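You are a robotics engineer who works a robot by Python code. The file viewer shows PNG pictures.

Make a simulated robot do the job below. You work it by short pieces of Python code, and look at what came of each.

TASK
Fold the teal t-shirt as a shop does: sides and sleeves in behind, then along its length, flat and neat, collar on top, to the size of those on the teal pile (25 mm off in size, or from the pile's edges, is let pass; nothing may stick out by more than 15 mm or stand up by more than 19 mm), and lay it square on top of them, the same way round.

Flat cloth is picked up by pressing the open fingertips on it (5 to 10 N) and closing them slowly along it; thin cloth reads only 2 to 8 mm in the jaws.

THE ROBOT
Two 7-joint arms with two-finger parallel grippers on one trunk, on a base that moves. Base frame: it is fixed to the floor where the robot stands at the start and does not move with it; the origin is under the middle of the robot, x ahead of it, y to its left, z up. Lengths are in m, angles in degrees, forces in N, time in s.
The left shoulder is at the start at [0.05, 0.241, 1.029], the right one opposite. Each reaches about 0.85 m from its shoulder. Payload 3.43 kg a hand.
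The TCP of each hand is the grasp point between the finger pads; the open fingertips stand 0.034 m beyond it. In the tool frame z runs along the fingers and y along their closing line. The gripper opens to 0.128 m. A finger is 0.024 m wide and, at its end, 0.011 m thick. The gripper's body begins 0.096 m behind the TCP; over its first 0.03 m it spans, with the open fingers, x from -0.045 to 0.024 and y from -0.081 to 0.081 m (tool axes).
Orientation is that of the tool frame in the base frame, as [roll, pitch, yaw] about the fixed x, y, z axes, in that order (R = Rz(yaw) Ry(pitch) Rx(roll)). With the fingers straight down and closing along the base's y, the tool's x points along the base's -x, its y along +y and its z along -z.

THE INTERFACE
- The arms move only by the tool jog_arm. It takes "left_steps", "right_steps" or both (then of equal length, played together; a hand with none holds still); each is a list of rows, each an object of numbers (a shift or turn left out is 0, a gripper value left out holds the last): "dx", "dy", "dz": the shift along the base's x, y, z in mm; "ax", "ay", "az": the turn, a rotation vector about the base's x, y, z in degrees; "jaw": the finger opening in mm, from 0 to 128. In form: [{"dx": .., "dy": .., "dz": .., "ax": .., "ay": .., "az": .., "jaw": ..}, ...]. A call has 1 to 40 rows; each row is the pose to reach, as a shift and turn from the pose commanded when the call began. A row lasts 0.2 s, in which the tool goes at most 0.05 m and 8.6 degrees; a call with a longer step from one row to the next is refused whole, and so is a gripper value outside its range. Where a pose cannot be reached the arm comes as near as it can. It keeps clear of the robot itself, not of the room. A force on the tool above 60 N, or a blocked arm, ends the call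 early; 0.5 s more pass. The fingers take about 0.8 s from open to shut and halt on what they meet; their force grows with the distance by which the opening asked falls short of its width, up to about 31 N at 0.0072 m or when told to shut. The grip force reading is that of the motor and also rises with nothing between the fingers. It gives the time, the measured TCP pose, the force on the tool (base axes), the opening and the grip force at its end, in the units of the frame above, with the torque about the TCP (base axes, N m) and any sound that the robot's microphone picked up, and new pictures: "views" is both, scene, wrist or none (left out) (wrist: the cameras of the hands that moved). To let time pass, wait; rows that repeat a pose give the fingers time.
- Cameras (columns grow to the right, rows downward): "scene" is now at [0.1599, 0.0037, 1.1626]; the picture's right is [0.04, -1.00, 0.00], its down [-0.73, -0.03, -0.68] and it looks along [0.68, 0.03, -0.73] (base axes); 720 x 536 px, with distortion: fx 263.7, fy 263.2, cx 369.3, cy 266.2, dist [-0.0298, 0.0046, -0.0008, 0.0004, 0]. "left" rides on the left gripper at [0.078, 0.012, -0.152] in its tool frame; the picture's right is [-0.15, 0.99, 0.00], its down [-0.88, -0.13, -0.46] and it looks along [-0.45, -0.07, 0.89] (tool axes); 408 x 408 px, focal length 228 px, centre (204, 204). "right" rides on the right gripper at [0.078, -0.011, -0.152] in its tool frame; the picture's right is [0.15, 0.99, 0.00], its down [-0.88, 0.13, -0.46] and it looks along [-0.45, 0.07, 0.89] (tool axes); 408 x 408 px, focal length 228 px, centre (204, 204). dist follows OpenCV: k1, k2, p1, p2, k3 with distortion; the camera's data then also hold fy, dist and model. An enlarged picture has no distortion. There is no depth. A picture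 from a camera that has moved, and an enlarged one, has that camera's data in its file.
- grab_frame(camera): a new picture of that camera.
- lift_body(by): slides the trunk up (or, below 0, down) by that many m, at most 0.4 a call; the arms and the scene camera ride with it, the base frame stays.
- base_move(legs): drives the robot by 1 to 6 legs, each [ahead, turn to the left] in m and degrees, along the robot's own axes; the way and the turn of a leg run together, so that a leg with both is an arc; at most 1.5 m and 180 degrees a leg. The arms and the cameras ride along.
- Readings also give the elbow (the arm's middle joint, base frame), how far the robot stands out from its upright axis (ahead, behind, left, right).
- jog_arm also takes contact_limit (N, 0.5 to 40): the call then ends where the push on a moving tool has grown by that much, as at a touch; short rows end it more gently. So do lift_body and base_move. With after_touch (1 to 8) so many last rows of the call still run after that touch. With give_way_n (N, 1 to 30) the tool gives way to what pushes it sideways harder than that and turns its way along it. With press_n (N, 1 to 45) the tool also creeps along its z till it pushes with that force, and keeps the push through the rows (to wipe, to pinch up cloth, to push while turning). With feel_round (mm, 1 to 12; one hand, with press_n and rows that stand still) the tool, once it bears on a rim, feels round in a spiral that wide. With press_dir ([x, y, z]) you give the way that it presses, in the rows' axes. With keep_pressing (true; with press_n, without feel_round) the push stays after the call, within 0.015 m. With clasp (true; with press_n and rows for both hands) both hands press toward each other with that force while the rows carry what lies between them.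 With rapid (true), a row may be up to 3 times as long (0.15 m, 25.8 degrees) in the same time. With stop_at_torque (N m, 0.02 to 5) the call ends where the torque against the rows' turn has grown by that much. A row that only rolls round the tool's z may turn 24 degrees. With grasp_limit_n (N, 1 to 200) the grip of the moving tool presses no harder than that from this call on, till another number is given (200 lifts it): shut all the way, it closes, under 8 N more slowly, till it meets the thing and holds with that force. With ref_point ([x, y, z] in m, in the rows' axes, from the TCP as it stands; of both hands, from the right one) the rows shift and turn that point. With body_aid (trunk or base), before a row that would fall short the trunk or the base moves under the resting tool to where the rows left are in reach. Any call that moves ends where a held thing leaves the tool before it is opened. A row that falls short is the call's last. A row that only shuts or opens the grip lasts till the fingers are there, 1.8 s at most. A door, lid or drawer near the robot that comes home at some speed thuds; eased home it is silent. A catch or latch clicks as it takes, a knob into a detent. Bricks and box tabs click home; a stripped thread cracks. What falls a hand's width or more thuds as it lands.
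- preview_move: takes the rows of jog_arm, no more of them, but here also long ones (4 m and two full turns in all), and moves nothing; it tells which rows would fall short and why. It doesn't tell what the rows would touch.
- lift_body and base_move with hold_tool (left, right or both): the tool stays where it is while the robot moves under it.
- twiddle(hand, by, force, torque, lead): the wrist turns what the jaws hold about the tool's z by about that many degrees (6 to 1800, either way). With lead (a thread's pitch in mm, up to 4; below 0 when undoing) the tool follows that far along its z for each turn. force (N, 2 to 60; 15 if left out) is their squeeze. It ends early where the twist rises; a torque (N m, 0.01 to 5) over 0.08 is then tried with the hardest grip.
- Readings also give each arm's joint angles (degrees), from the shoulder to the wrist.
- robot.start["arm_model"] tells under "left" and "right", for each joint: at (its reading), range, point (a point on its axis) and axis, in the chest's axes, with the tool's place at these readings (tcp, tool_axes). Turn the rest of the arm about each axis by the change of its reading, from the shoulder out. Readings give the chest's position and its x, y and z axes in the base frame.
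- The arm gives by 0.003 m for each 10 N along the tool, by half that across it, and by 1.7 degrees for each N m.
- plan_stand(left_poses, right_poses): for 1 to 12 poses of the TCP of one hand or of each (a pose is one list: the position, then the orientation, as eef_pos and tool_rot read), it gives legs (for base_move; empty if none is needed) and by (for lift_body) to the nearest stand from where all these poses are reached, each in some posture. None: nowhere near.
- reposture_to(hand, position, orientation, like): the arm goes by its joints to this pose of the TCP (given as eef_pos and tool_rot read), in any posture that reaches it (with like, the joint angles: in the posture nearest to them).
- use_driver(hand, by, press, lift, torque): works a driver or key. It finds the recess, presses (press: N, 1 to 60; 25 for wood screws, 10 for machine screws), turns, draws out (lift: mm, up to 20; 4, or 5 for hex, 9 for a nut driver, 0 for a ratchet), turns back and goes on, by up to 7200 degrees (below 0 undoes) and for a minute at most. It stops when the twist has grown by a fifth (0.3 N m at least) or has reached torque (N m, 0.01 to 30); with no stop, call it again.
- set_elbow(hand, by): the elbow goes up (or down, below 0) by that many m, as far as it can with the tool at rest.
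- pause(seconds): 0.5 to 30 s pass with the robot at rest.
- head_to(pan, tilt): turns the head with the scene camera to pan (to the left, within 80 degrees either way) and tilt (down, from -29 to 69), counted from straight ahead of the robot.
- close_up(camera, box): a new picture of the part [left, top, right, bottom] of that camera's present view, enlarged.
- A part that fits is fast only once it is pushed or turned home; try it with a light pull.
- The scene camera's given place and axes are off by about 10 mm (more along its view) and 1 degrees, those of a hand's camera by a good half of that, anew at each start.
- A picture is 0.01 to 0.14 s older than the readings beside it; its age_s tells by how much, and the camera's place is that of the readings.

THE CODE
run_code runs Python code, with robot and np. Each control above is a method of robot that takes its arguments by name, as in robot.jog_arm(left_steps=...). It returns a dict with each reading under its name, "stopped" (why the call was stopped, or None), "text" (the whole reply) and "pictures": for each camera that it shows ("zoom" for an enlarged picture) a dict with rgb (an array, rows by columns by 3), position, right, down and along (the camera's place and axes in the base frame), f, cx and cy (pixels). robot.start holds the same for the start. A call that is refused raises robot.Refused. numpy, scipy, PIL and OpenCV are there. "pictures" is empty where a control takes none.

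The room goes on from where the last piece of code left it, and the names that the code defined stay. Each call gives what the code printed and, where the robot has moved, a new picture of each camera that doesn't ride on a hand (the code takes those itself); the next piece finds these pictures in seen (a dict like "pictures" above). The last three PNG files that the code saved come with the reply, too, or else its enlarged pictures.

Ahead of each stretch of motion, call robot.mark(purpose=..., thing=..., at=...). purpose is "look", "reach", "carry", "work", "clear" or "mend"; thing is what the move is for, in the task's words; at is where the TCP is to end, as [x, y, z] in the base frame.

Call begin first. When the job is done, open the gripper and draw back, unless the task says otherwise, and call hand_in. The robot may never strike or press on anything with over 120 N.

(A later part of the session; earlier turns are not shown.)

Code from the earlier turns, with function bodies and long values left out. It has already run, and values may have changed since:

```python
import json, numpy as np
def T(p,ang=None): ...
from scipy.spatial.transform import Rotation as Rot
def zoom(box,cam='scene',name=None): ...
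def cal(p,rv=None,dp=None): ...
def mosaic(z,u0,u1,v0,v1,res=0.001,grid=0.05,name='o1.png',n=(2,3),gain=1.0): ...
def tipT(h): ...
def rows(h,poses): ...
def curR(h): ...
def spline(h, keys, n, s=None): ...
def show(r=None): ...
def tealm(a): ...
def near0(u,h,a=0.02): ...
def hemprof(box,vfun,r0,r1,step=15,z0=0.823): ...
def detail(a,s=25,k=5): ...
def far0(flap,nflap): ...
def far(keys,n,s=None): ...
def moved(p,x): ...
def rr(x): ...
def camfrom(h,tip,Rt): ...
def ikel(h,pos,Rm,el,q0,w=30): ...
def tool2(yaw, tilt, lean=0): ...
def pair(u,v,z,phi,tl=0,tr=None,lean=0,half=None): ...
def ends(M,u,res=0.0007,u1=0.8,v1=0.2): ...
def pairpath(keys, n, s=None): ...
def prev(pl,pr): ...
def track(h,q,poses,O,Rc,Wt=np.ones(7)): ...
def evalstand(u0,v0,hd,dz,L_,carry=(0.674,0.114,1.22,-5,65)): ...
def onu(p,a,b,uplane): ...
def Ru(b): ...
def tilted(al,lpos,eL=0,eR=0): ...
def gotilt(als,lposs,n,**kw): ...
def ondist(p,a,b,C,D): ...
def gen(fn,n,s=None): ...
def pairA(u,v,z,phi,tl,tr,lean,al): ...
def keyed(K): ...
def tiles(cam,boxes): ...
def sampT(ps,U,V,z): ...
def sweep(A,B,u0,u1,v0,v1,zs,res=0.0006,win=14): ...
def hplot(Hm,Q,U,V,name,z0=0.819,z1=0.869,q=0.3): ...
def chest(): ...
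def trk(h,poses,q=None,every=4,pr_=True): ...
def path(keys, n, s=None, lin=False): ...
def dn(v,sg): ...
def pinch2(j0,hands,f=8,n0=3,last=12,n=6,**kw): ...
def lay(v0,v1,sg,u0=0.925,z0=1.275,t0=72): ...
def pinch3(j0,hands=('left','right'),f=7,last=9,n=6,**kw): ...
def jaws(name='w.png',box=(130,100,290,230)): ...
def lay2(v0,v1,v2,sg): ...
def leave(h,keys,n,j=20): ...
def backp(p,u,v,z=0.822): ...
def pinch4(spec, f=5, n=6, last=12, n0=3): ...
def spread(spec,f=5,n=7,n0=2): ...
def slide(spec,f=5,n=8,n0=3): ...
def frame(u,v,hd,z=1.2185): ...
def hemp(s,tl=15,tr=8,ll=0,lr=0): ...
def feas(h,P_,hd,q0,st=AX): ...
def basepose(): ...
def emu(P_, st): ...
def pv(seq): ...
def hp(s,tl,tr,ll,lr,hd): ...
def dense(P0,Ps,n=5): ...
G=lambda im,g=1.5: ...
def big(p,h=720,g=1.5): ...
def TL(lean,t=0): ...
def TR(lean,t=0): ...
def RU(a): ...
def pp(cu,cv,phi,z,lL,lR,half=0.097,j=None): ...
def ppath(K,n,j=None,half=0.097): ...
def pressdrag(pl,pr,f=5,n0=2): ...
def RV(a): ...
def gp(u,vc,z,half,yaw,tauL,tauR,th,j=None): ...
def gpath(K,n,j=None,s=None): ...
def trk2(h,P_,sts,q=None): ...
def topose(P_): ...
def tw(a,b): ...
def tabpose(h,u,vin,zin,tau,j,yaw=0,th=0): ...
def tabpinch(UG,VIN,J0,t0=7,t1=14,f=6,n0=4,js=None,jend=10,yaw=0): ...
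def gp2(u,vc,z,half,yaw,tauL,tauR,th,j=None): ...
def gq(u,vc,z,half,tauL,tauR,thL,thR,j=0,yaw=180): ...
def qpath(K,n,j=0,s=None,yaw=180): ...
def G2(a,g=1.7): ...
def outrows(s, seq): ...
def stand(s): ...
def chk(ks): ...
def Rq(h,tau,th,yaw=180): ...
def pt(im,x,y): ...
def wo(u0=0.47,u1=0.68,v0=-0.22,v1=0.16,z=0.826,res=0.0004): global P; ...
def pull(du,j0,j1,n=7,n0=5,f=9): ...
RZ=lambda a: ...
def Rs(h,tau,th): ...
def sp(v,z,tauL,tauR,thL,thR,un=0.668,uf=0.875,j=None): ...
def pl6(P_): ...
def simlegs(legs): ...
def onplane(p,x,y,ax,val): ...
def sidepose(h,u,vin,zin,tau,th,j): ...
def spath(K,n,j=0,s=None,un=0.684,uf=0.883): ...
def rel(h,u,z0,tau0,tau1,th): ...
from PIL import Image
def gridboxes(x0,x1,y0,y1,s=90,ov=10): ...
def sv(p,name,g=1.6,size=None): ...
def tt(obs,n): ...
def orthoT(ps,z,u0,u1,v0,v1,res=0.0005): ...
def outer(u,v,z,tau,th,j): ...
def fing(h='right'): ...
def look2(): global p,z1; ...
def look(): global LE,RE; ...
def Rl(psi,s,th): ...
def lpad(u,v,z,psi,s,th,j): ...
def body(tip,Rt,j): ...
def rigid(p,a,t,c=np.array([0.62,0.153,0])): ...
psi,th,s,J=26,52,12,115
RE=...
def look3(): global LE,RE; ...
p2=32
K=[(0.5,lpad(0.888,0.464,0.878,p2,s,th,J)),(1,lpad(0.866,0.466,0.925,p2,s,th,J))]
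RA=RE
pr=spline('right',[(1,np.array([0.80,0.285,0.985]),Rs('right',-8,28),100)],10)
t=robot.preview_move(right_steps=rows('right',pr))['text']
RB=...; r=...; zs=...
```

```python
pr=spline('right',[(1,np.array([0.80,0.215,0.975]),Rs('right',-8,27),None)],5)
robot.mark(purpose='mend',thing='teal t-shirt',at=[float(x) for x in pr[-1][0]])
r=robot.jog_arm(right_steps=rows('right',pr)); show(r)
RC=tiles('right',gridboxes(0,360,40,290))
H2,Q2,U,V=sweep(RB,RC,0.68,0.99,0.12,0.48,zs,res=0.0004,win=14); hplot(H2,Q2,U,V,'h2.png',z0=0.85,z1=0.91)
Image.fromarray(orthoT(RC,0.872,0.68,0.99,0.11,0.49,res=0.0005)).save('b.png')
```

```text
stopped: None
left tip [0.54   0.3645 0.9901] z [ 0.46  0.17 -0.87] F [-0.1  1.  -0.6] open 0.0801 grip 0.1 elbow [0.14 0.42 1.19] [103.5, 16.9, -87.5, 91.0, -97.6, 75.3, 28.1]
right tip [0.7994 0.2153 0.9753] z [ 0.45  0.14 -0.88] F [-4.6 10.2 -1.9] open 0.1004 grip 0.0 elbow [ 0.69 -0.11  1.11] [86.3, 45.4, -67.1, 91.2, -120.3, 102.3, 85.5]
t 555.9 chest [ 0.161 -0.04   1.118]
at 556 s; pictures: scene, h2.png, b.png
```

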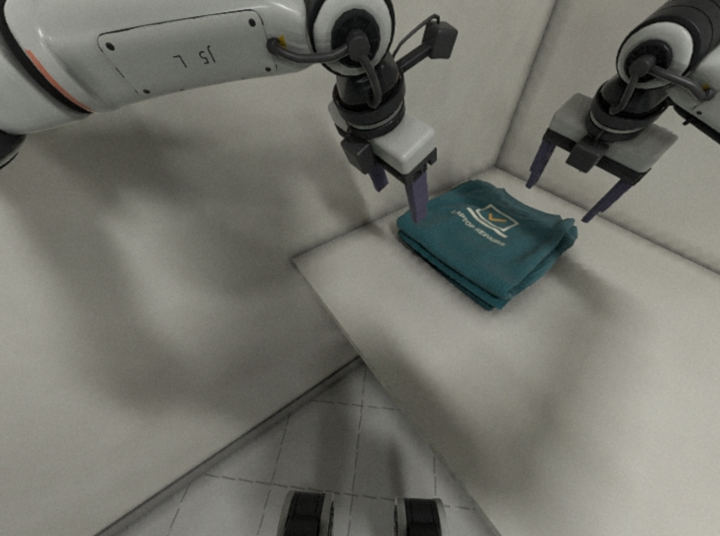

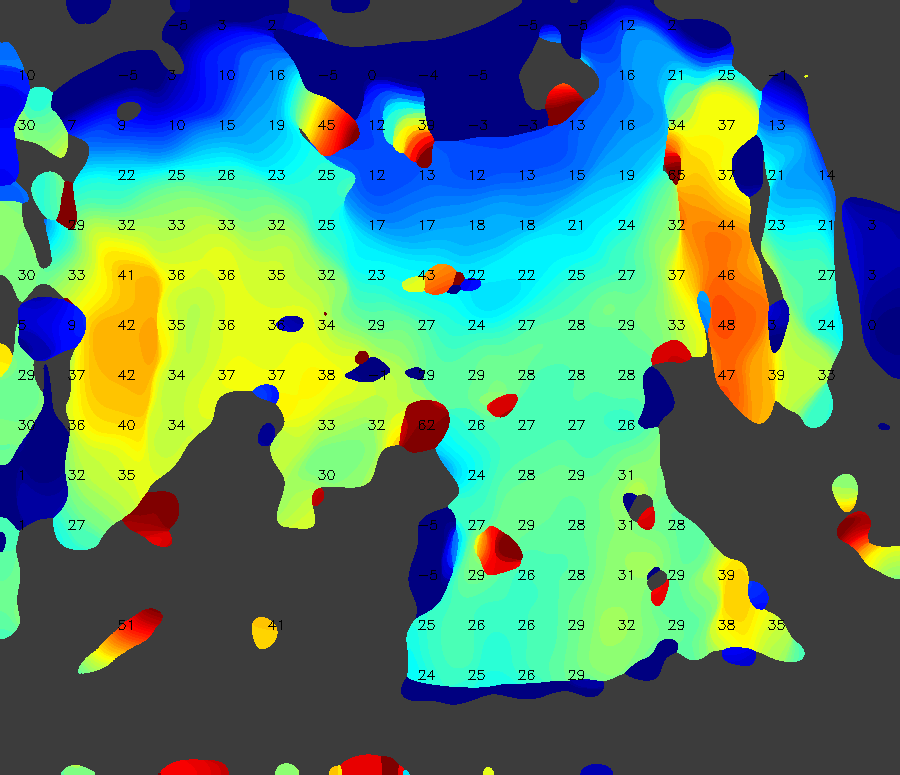

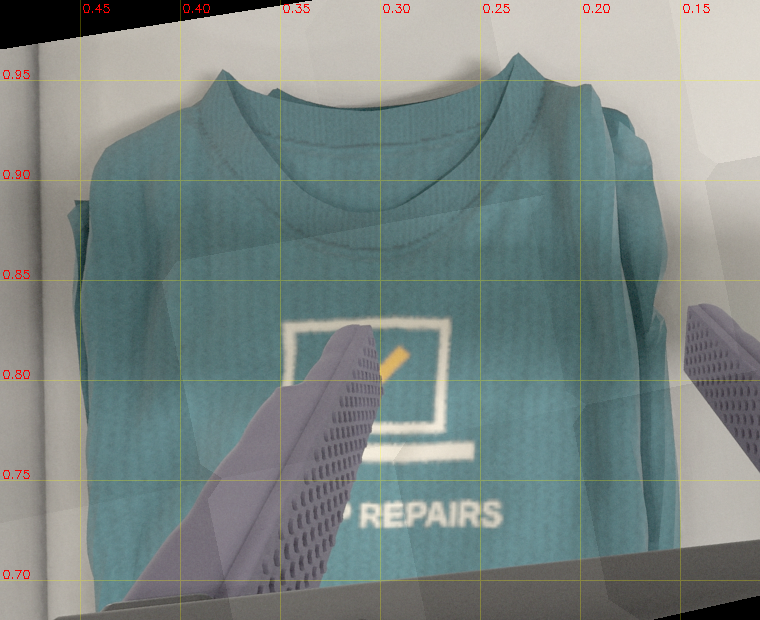

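```python
J=100
K=[(0.42,outer(0.855,0.196,0.922,-18,15,J)),(0.6,outer(0.855,0.197,0.899,-18,15,J)),(0.8,outer(0.855,0.193,0.880,-18,15,J)),(1,outer(0.855,0.187,0.870,-18,15,J))]
pr=spline('right',[(t,k[0],k[1],None) for t,k in K],14)
t=robot.preview_move(right_steps=rows('right',pr))['text']; print(t)
def look4(cam=True):
    global RE
    RE=tiles('right',gridboxes(0,360,40,290))
    Image.fromarray(orthoT(RE,0.875,0.74,0.99,0.11,0.36,res=0.0004)).save('b.png')
    z=cal(zoom([485,205,595,315])); sv(z,'c.png',g=1.8,size=(1080,810))
z=cal(zoom([485,205,595,315])); sv(z,'a.png',g=1.8,size=(1080,810))
if t.startswith('every'):
    robot.mark(purpose='work',thing='teal t-shirt',at=[float(x) for x in pr[-1][0]])
    r=robot.jog_arm(right_steps=rows('right',pr)); show(r); fing(); look4()
```

```text
every row is in reach
a.png (1080, 810)
stopped: None
left tip [0.5397 0.3645 0.9902] z [ 0.46  0.17 -0.87] F [ 0.4  1.3 -0.7] open 0.0801 grip 0.1 elbow [0.14 0.42 1.19] [103.5, 16.9, -87.5, 91.0, -97.7, 75.3, 28.1]
right tip [0.8513 0.2348 0.8864] z [ 0.25  0.31 -0.92] F [-2.7 11.3  5.4] open 0.1004 grip 0.0 elbow [ 0.69 -0.12  1.07] [75.3, 48.1, -62.5, 75.6, -113.2, 81.8, 71.6]
t 558.9 chest [ 0.161 -0.04   1.118]
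right-side pad [0.8552 0.187  0.8716] left-side pad [0.8473 0.2826 0.9012]
c.png (1080, 810)
at 559 s; pictures: scene, a.png, b.png, c.png
```

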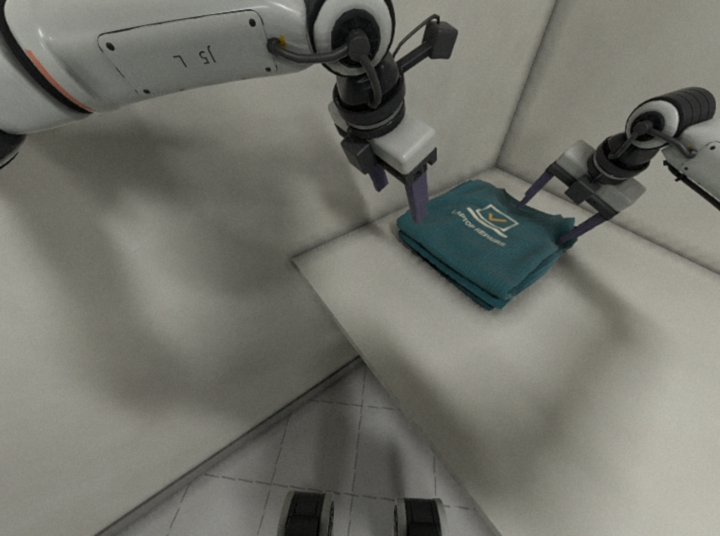

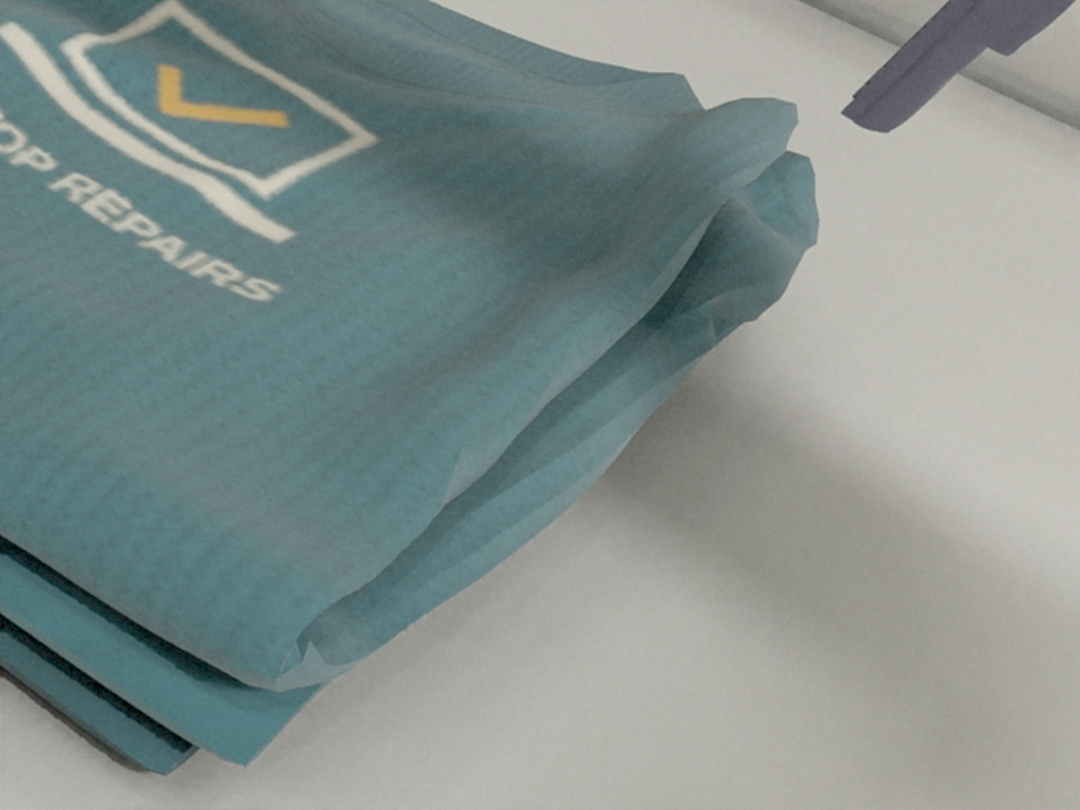

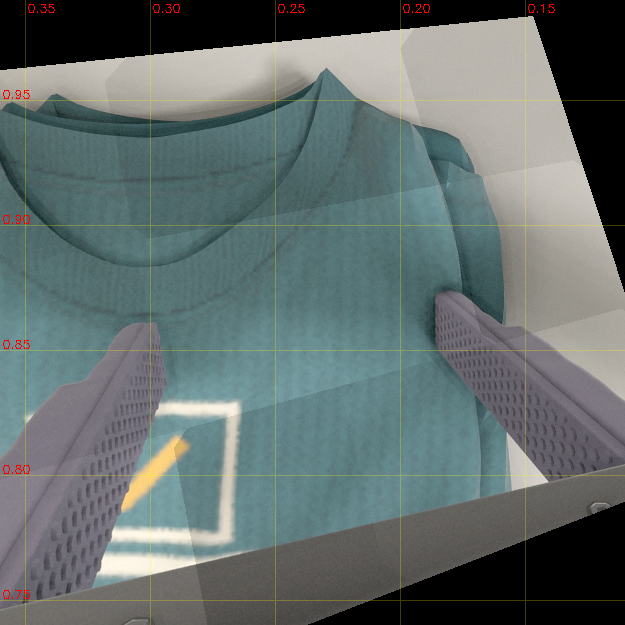

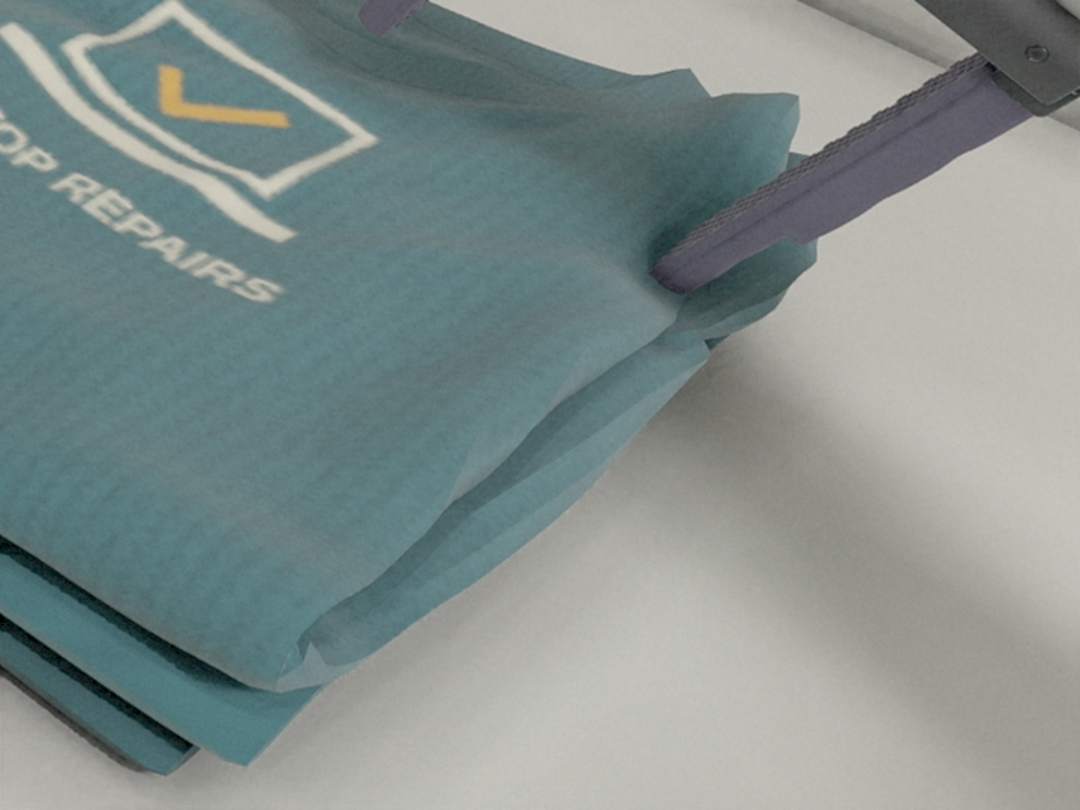

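```python
K=[(0.5,outer(0.855,0.186,0.905,-18,15,J)),(1,outer(0.835,0.180,0.935,-16,18,J))]
pr=spline('right',[(t,k[0],k[1],None) for t,k in K],6)
robot.mark(purpose='clear',thing='teal t-shirt',at=[float(x) for x in pr[-1][0]])
r=robot.jog_arm(right_steps=rows('right',pr)); show(r); fing(); look4(); print(T(np.array(RE[0]['position'])))
```

```text
stopped: None
left tip [0.54   0.3645 0.9901] z [ 0.46  0.17 -0.87] F [ 0.6  1.6 -1. ] open 0.0801 grip 0.0 elbow [0.14 0.42 1.19] [103.5, 16.9, -87.5, 91.0, -97.6, 75.3, 28.1]
right tip [0.8319 0.2274 0.9466] z [ 0.29  0.28 -0.92] F [-4.3  8.8  0. ] open 0.1004 grip 0.1 elbow [ 0.69 -0.12  1.09] [81.3, 48.4, -62.1, 81.5, -113.7, 90.9, 75.8]
t 560.6 chest [ 0.162 -0.04   1.118]
right-side pad [0.836  0.1791 0.9334] left-side pad [0.8277 0.2756 0.9598]
c.png (1080, 810)
[0.85005447 0.186207   1.1439    ]
at 561 s; pictures: scene, b.png, c.png
```

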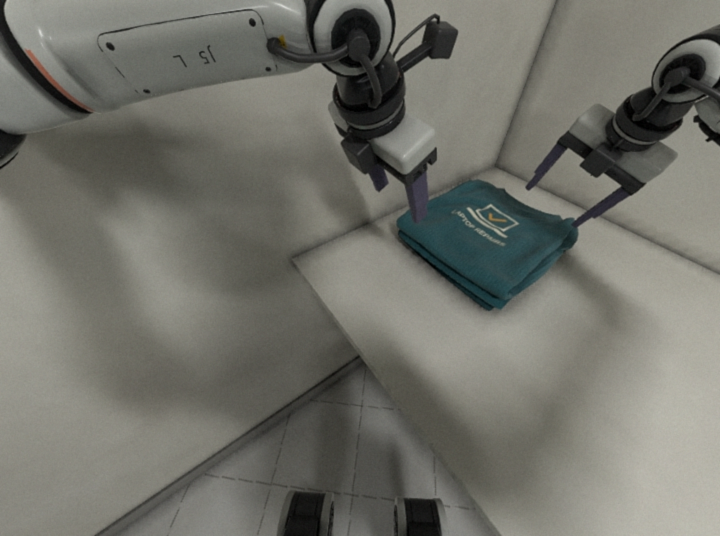

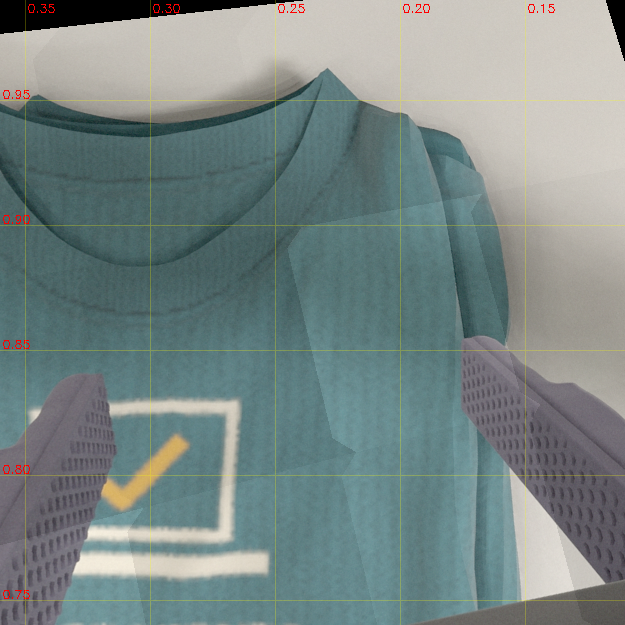

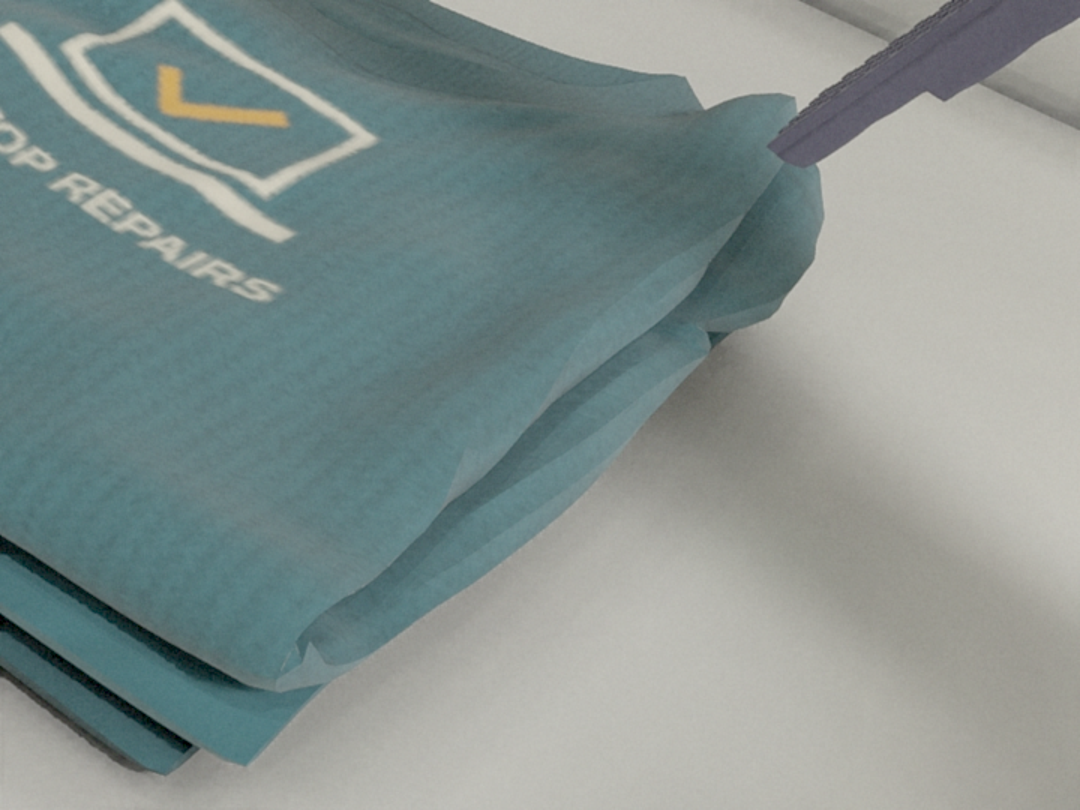

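```python
RA=RE
pr=spline('right',[(1,tipT('right')+[-0.005,-0.06,0.005],curR('right'),None)],5)
robot.mark(purpose='clear',thing='teal t-shirt',at=[float(x) for x in pr[-1][0]])
r=robot.jog_arm(right_steps=rows('right',pr)); show(r)
RB2=tiles('right',gridboxes(0,300,40,290))
H2,Q2,U,V=sweep(RA,RB2,0.72,0.99,0.12,0.36,zs,res=0.0004,win=12); hplot(H2,Q2,U,V,'h2.png',z0=0.85,z1=0.91)
Image.fromarray(orthoT(RB2,0.872,0.72,0.99,0.12,0.36,res=0.0004)).save('b.png')
z=cal(zoom([485,205,595,315])); sv(z,'c.png',g=1.8,size=(1080,810))
```

```text
stopped: None
left tip [0.5399 0.3647 0.99  ] z [ 0.46  0.17 -0.87] F [ 0.4  1.5 -1.3] open 0.0801 grip 0.1 elbow [0.14 0.42 1.19] [103.7, 16.8, -87.3, 90.9, -97.4, 75.5, 28.0]
right tip [0.8257 0.1684 0.9514] z [ 0.29  0.28 -0.92] F [-2.6  9.4  1.2] open 0.1004 grip 0.0 elbow [ 0.69 -0.18  1.1 ] [80.6, 59.5, -61.9, 92.8, -108.7, 91.2, 76.9]
t 562.1 chest [ 0.161 -0.04   1.115]
c.png (1080, 810)
at 562 s; pictures: scene, h2.png, b.png, c.png
```

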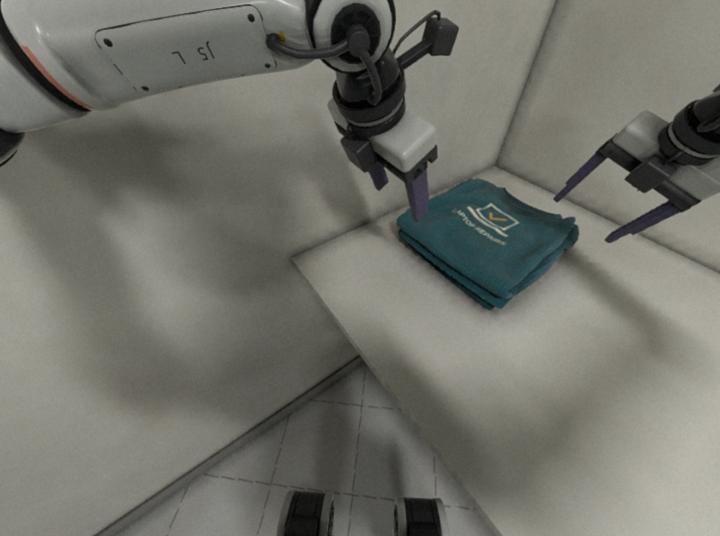

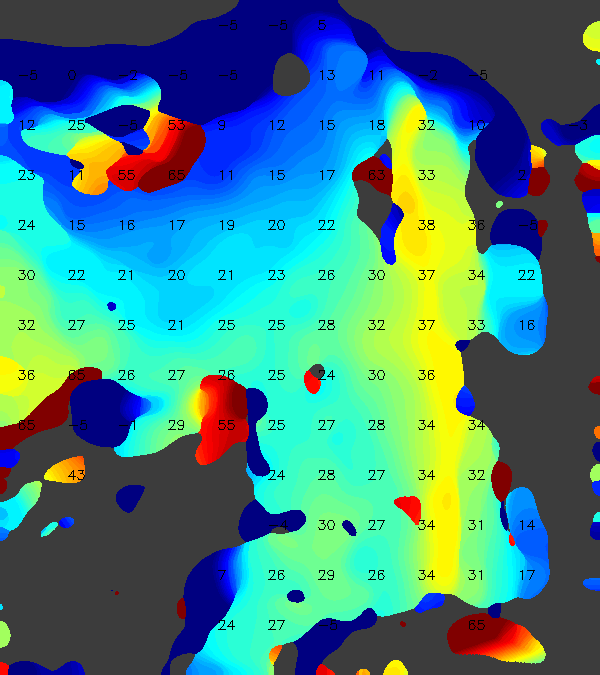

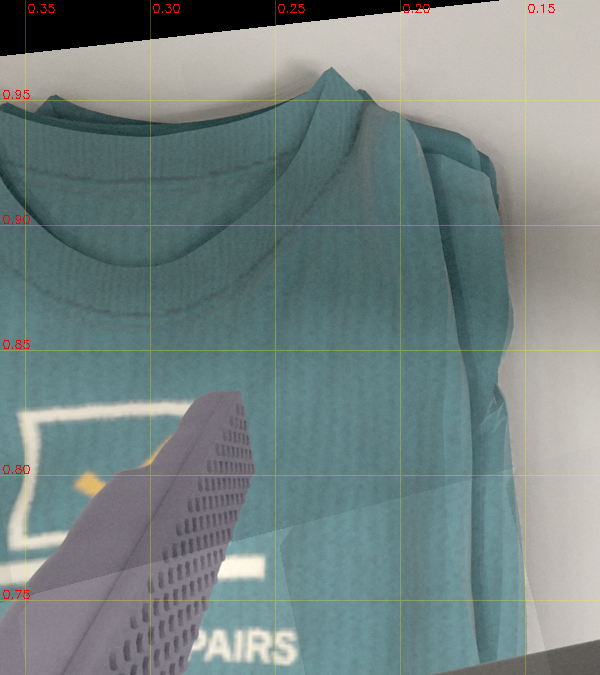

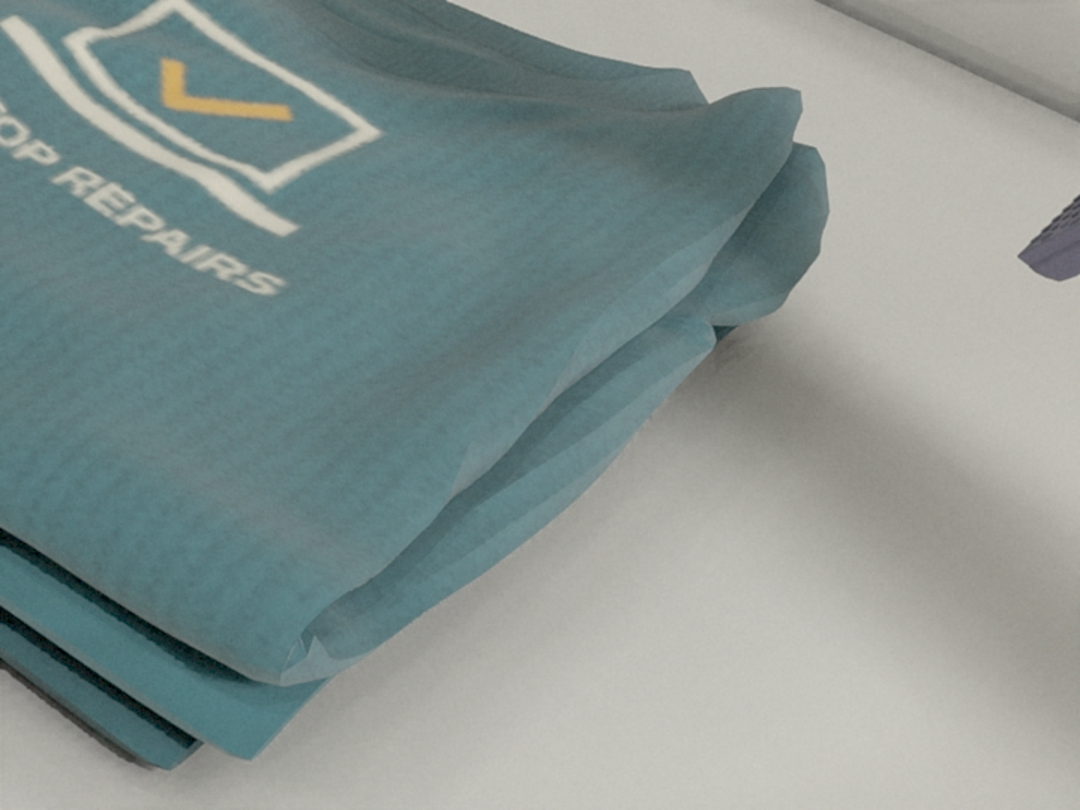

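```python
LA=tiles('left',gridboxes(100,408,0,240))
pl=spline('left',[(1,np.array([0.535,0.29,0.995]),curR('left'),128)],6)
t=robot.preview_move(left_steps=rows('left',pl))['text']; print(t)
if t.startswith('every'):
    robot.mark(purpose='clear',thing='teal t-shirt',at=[float(x) for x in pl[-1][0]])
    r=robot.jog_arm(left_steps=rows('left',pl)); show(r)
    LB=tiles('left',gridboxes(50,380,0,240))
    H1,Q1,U,V=sweep(LA,LB,0.58,0.84,0.12,0.48,zs,res=0.0004,win=14); hplot(H1,Q1,U,V,'h1.png',z0=0.85,z1=0.91)
    Image.fromarray(orthoT(LB,0.872,0.57,0.84,0.12,0.48,res=0.0004)).save('a.png'); print(T(np.array(LB[0]['position'])))
```

```text
every row is in reach
stopped: None
left tip [0.5347 0.29   0.9955] z [ 0.46  0.17 -0.87] F [ 0.1  3.5 -1.3] open 0.1281 grip 0.1 elbow [0.16 0.41 1.2 ] [106.2, 11.5, -86.4, 98.0, -98.3, 78.5, 40.7]
right tip [0.8258 0.1682 0.9514] z [ 0.29  0.28 -0.92] F [-2.6  9.3  1. ] open 0.1004 grip 0.1 elbow [ 0.69 -0.18  1.1 ] [80.6, 59.5, -61.9, 92.7, -108.6, 91.2, 76.9]
t 563.8 chest [ 0.161 -0.04   1.115]
[0.51879887 0.24694037 1.1919    ]
at 564 s; pictures: scene, h1.png, a.png
```

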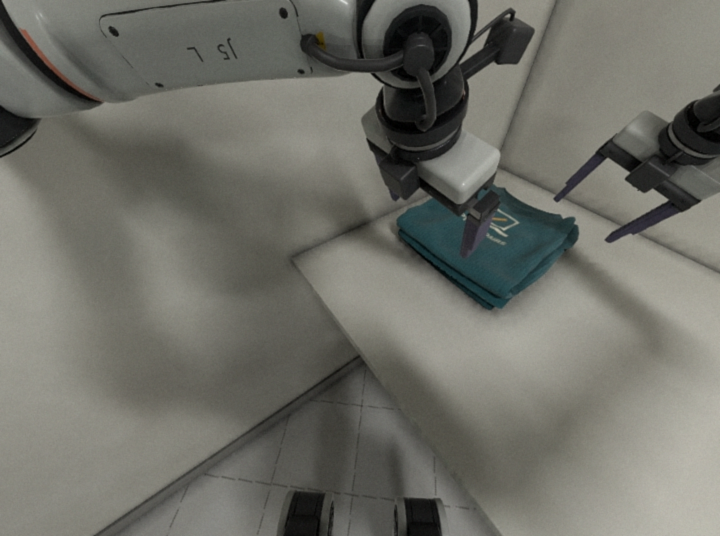

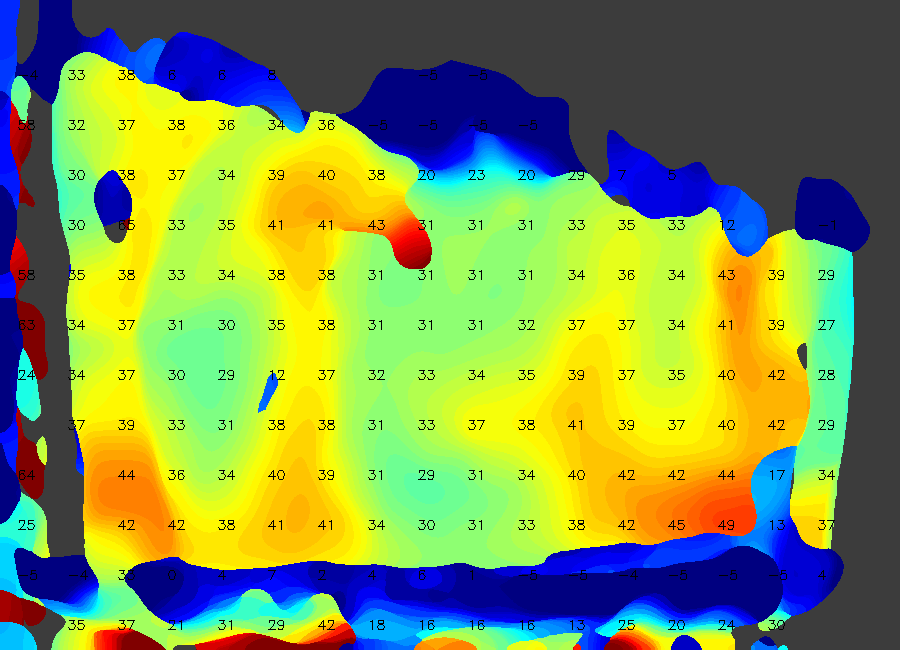

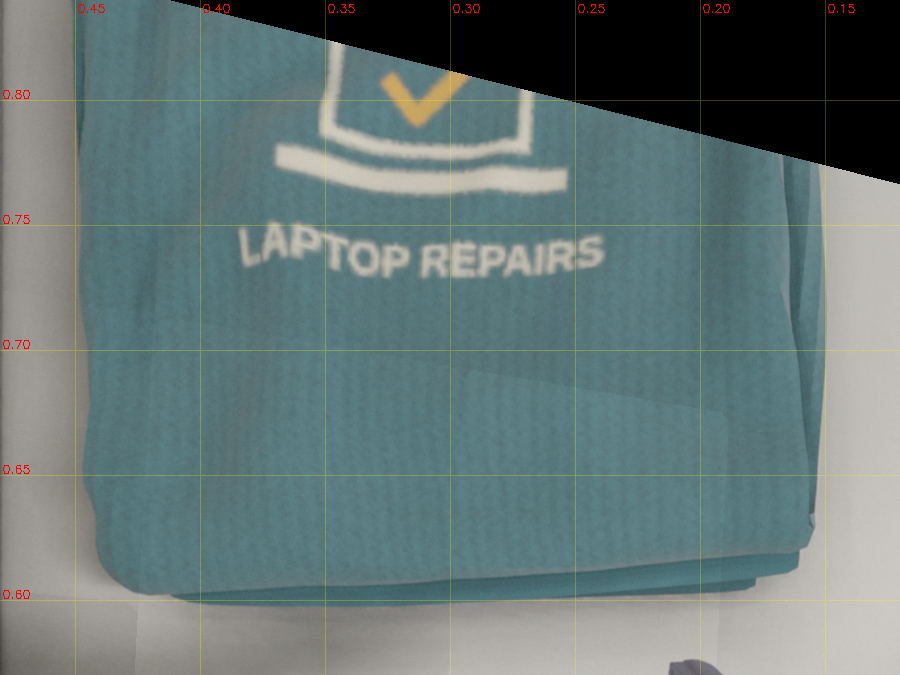

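```python
RLp=Rs('left',0,25); RRp=Rs('right',-5,20)
pl=spline('left',[(0.6,np.array([0.648,0.388,0.925]),RLp,52),(0.8,np.array([0.652,0.393,0.893]),RLp,52),(1,np.array([0.652,0.393,0.873]),RLp,52)],15)
pr=spline('right',[(0.6,np.array([0.655,0.200,0.925]),RRp,32),(0.8,np.array([0.648,0.203,0.893]),RRp,32),(1,np.array([0.648,0.203,0.873]),RRp,32)],15)
print(prev(pl,pr))
for a,b in zip(pl,pr): print(T(a[0]+0.034*a[1][:,2]).round(3),T(b[0]+0.034*b[1][:,2]).round(3),round(a[2]),round(b[2]))
```

```text
every row is in reach
max step 0.026 1.6
True
[0.547 0.3   0.992] [0.807 0.171 0.951] 123 96
[0.562 0.313 0.987] [0.785 0.175 0.951] 117 90
[0.579 0.327 0.981] [0.76  0.18  0.949] 109 83
[0.596 0.342 0.973] [0.735 0.184 0.947] 100 75
[0.612 0.355 0.965] [0.71  0.188 0.944] 91 67
[0.626 0.368 0.955] [0.689 0.192 0.94 ] 80 58
[0.637 0.378 0.944] [0.672 0.196 0.935] 70 48
[0.645 0.385 0.933] [0.66  0.199 0.929] 59 39
[0.649 0.389 0.921] [0.654 0.201 0.923] 52 32
[0.651 0.392 0.908] [0.65  0.202 0.909] 52 32
[0.652 0.393 0.896] [0.648 0.203 0.896] 52 32
[0.652 0.393 0.887] [0.648 0.203 0.887] 52 32
[0.652 0.393 0.881] [0.648 0.203 0.881] 52 32
[0.652 0.393 0.876] [0.648 0.203 0.876] 52 32
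[0.652 0.393 0.873] [0.648 0.203 0.873] 52 32
at 564 s; pictures: scene
```

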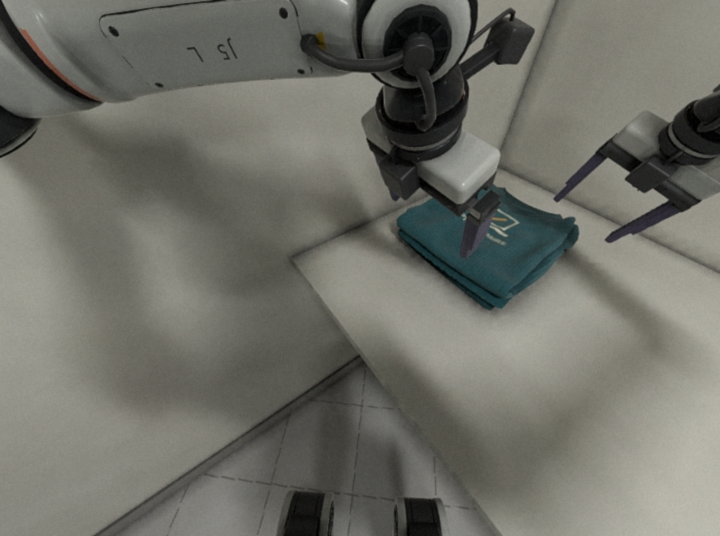

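```python
robot.mark(purpose='work',thing='teal t-shirt',at=[float(x) for x in pr[-1][0]])
r=robot.jog_arm(left_steps=rows('left',pl),right_steps=rows('right',pr)); show(r)
z=cal(zoom([385,165,585,315])); sv(z,'c.png',g=1.8,size=(1080,810))
```

```text
stopped: None
left tip [0.6527 0.3928 0.8745] z [ 0.42 -0.   -0.91] F [0.4 3.7 1.9] open 0.0518 grip 0.0 elbow [0.24 0.35 1.11] [89.1, -6.2, -87.4, 41.2, -91.0, 66.2, -4.0]
right tip [0.648  0.2032 0.8739] z [ 0.34  0.09 -0.94] F [-4.2  9.7  3.5] open 0.0315 grip 0.0 elbow [ 0.68 -0.09  1.11] [87.3, 43.1, -85.2, 111.6, -110.9, 98.3, 116.2]
t 567.0 chest [ 0.161 -0.04   1.118]
c.png (1080, 810)
at 567 s; pictures: scene, c.png
```

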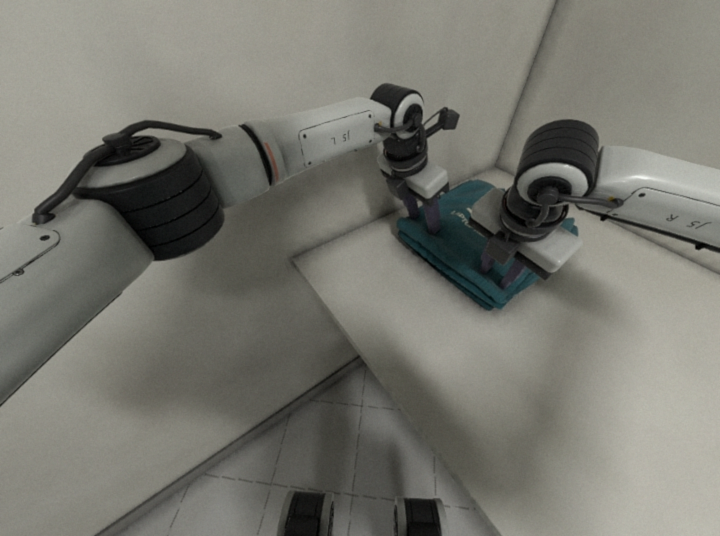

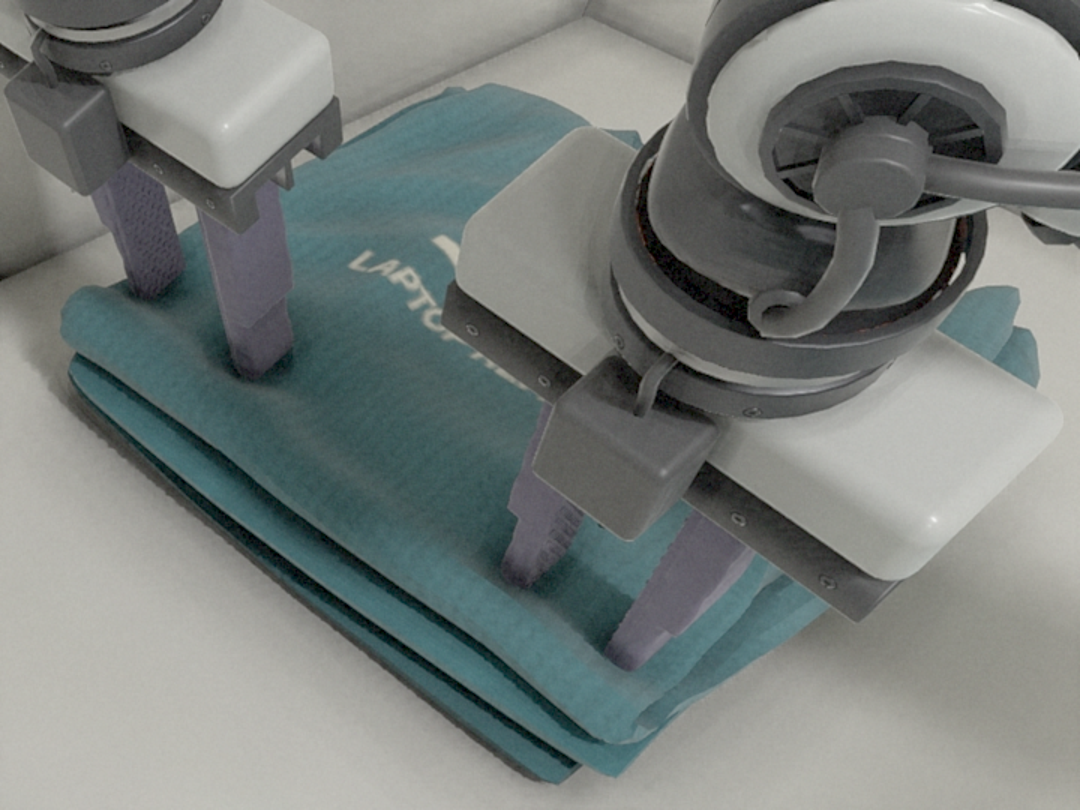

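```python
pl=spline('left',[(0.35,np.array([0.650,0.392,0.91]),RLp,52),(1,np.array([0.54,0.365,0.99]),Rs('left',-10,28),128)],10)
pr=spline('right',[(0.35,np.array([0.647,0.202,0.91]),RRp,32),(1,np.array([0.63,0.15,0.985]),Rs('right',-14,20),128)],10)
if prev(pl,pr):
    robot.mark(purpose='clear',thing='teal t-shirt',at=[float(x) for x in pr[-1][0]])
    r=robot.jog_arm(left_steps=rows('left',pl),right_steps=rows('right',pr)); show(r)
    LA2=tiles('left',gridboxes(100,408,0,240)); RA=tiles('right',gridboxes(0,280,0,290))
    a=orthoT(LA,0.872,0.57,0.80,0.12,0.48,res=0.0005); b=orthoT(LA2,0.872,0.57,0.80,0.12,0.48,res=0.0005)
    Image.fromarray(np.vstack([a,b])).save('a.png')
    z=cal(zoom([385,165,585,315])); sv(z,'c.png',g=1.8,size=(1080,810))
```

```text
every row is in reach
max step 0.028 2.0
stopped: None
left tip [0.5394 0.3655 0.9884] z [ 0.46  0.17 -0.87] F [ 1.4  2.2 -1.5] open 0.1277 grip 0.1 elbow [0.14 0.42 1.19] [103.8, 17.2, -88.1, 91.6, -97.8, 74.7, 29.0]
right tip [0.6299 0.1496 0.9835] z [ 0.33  0.24 -0.91] F [-3.6 10.7  0.9] open 0.1281 grip 0.1 elbow [ 0.69 -0.16  1.14] [96.1, 55.7, -72.6, 127.0, -98.2, 103.8, 116.0]
t 569.6 chest [ 0.162 -0.04   1.118]
c.png (1080, 810)
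at 570 s; pictures: scene, a.png, c.png
```

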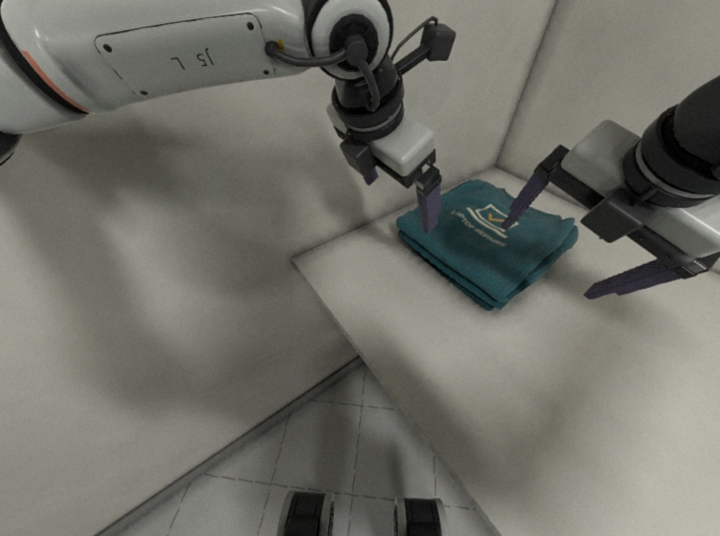

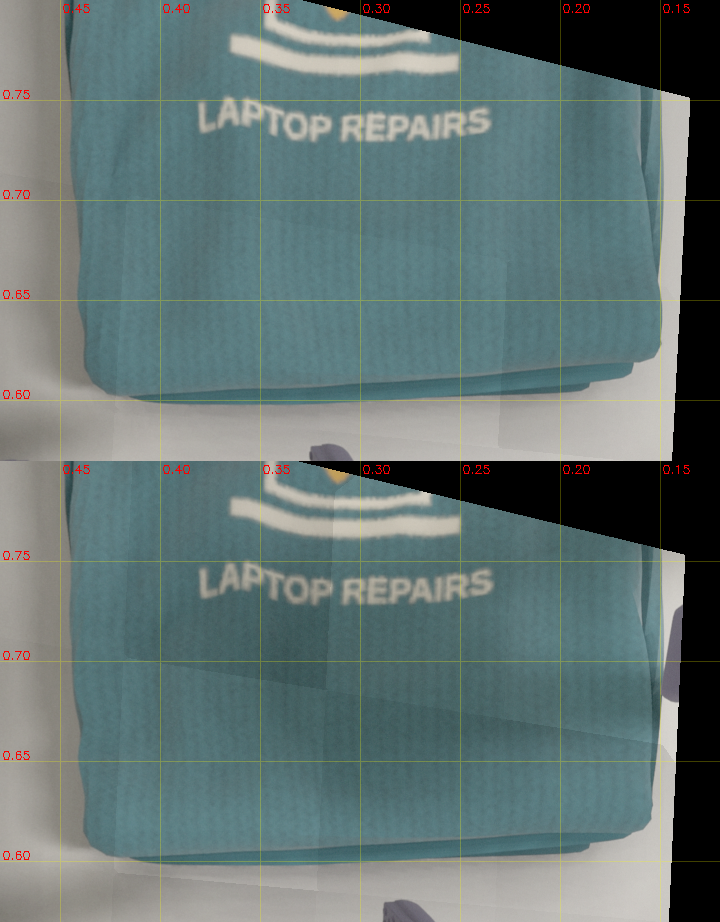

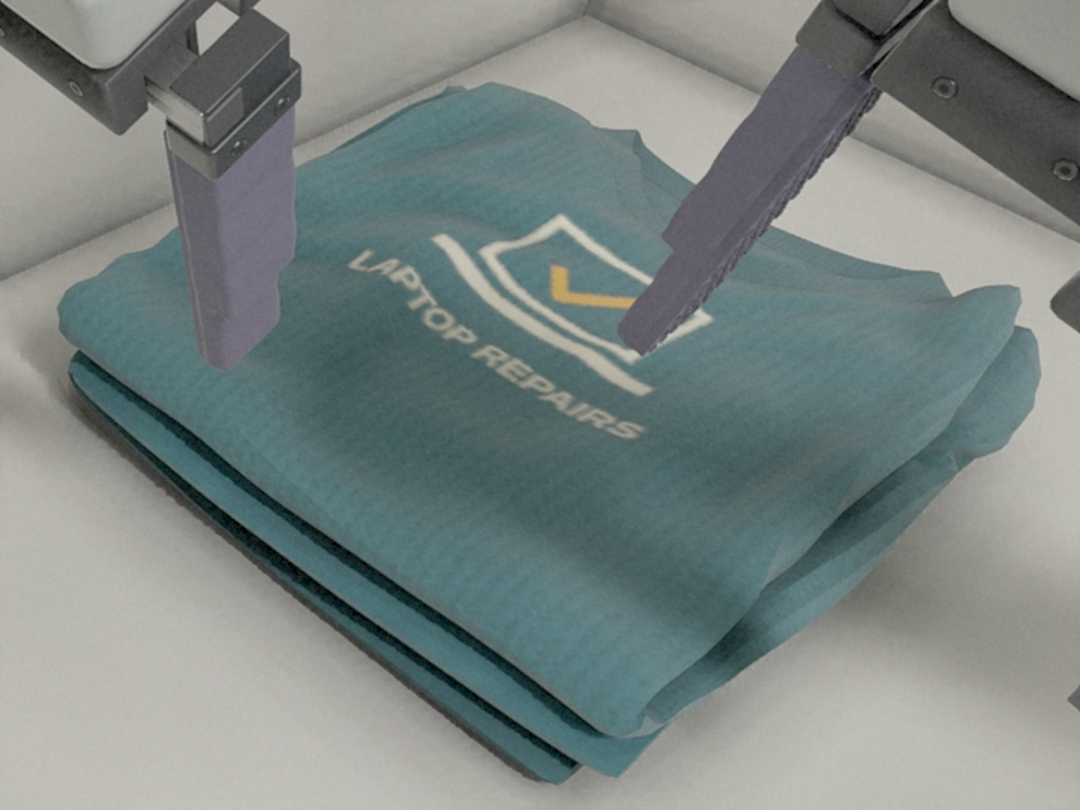

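```python
pl=spline('left',[(1,np.array([0.535,0.29,0.995]),Rs('left',-10,28),None)],6)
pr=spline('right',[(1,np.array([0.635,0.075,0.99]),Rs('right',-14,20),None)],6)
if prev(pl,pr):
    robot.mark(purpose='clear',thing='teal t-shirt',at=[float(x) for x in pr[-1][0]])
    r=robot.jog_arm(left_steps=rows('left',pl),right_steps=rows('right',pr)); show(r)
    LB=tiles('left',gridboxes(50,380,0,240)); RB2=tiles('right',gridboxes(0,240,0,290))
    H1,Q1,U,V=sweep(LA2,LB,0.58,0.84,0.12,0.48,zs,res=0.0004,win=14); hplot(H1,Q1,U,V,'h1.png',z0=0.85,z1=0.91)
    H2,Q2,U,V=sweep(RA,RB2,0.58,0.84,0.12,0.48,zs,res=0.0004,win=14); hplot(H2,Q2,U,V,'h2.png',z0=0.85,z1=0.91)
    _=mosaic(0.872,0.56,1.02,0.08,0.52,res=0.0005,gain=1.7,name='o4.png')
```

```text
every row is in reach
max step 0.015 0.1
stopped: None
left tip [0.5352 0.2905 0.9952] z [ 0.46  0.17 -0.87] F [ 1.   2.5 -1. ] open 0.1277 grip 0.1 elbow [0.16 0.41 1.2 ] [106.3, 11.5, -87.0, 98.0, -98.3, 78.0, 41.1]
right tip [0.6356 0.0754 0.9902] z [ 0.33  0.24 -0.91] F [-3.2 10.4  2.2] open 0.1281 grip 0.0 elbow [ 0.68 -0.24  1.14] [96.6, 70.6, -67.6, 136.8, -91.7, 104.0, 111.7]
t 571.3 chest [ 0.162 -0.04   1.118]
at 571 s; pictures: scene, h1.png, h2.png, o4.png
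```

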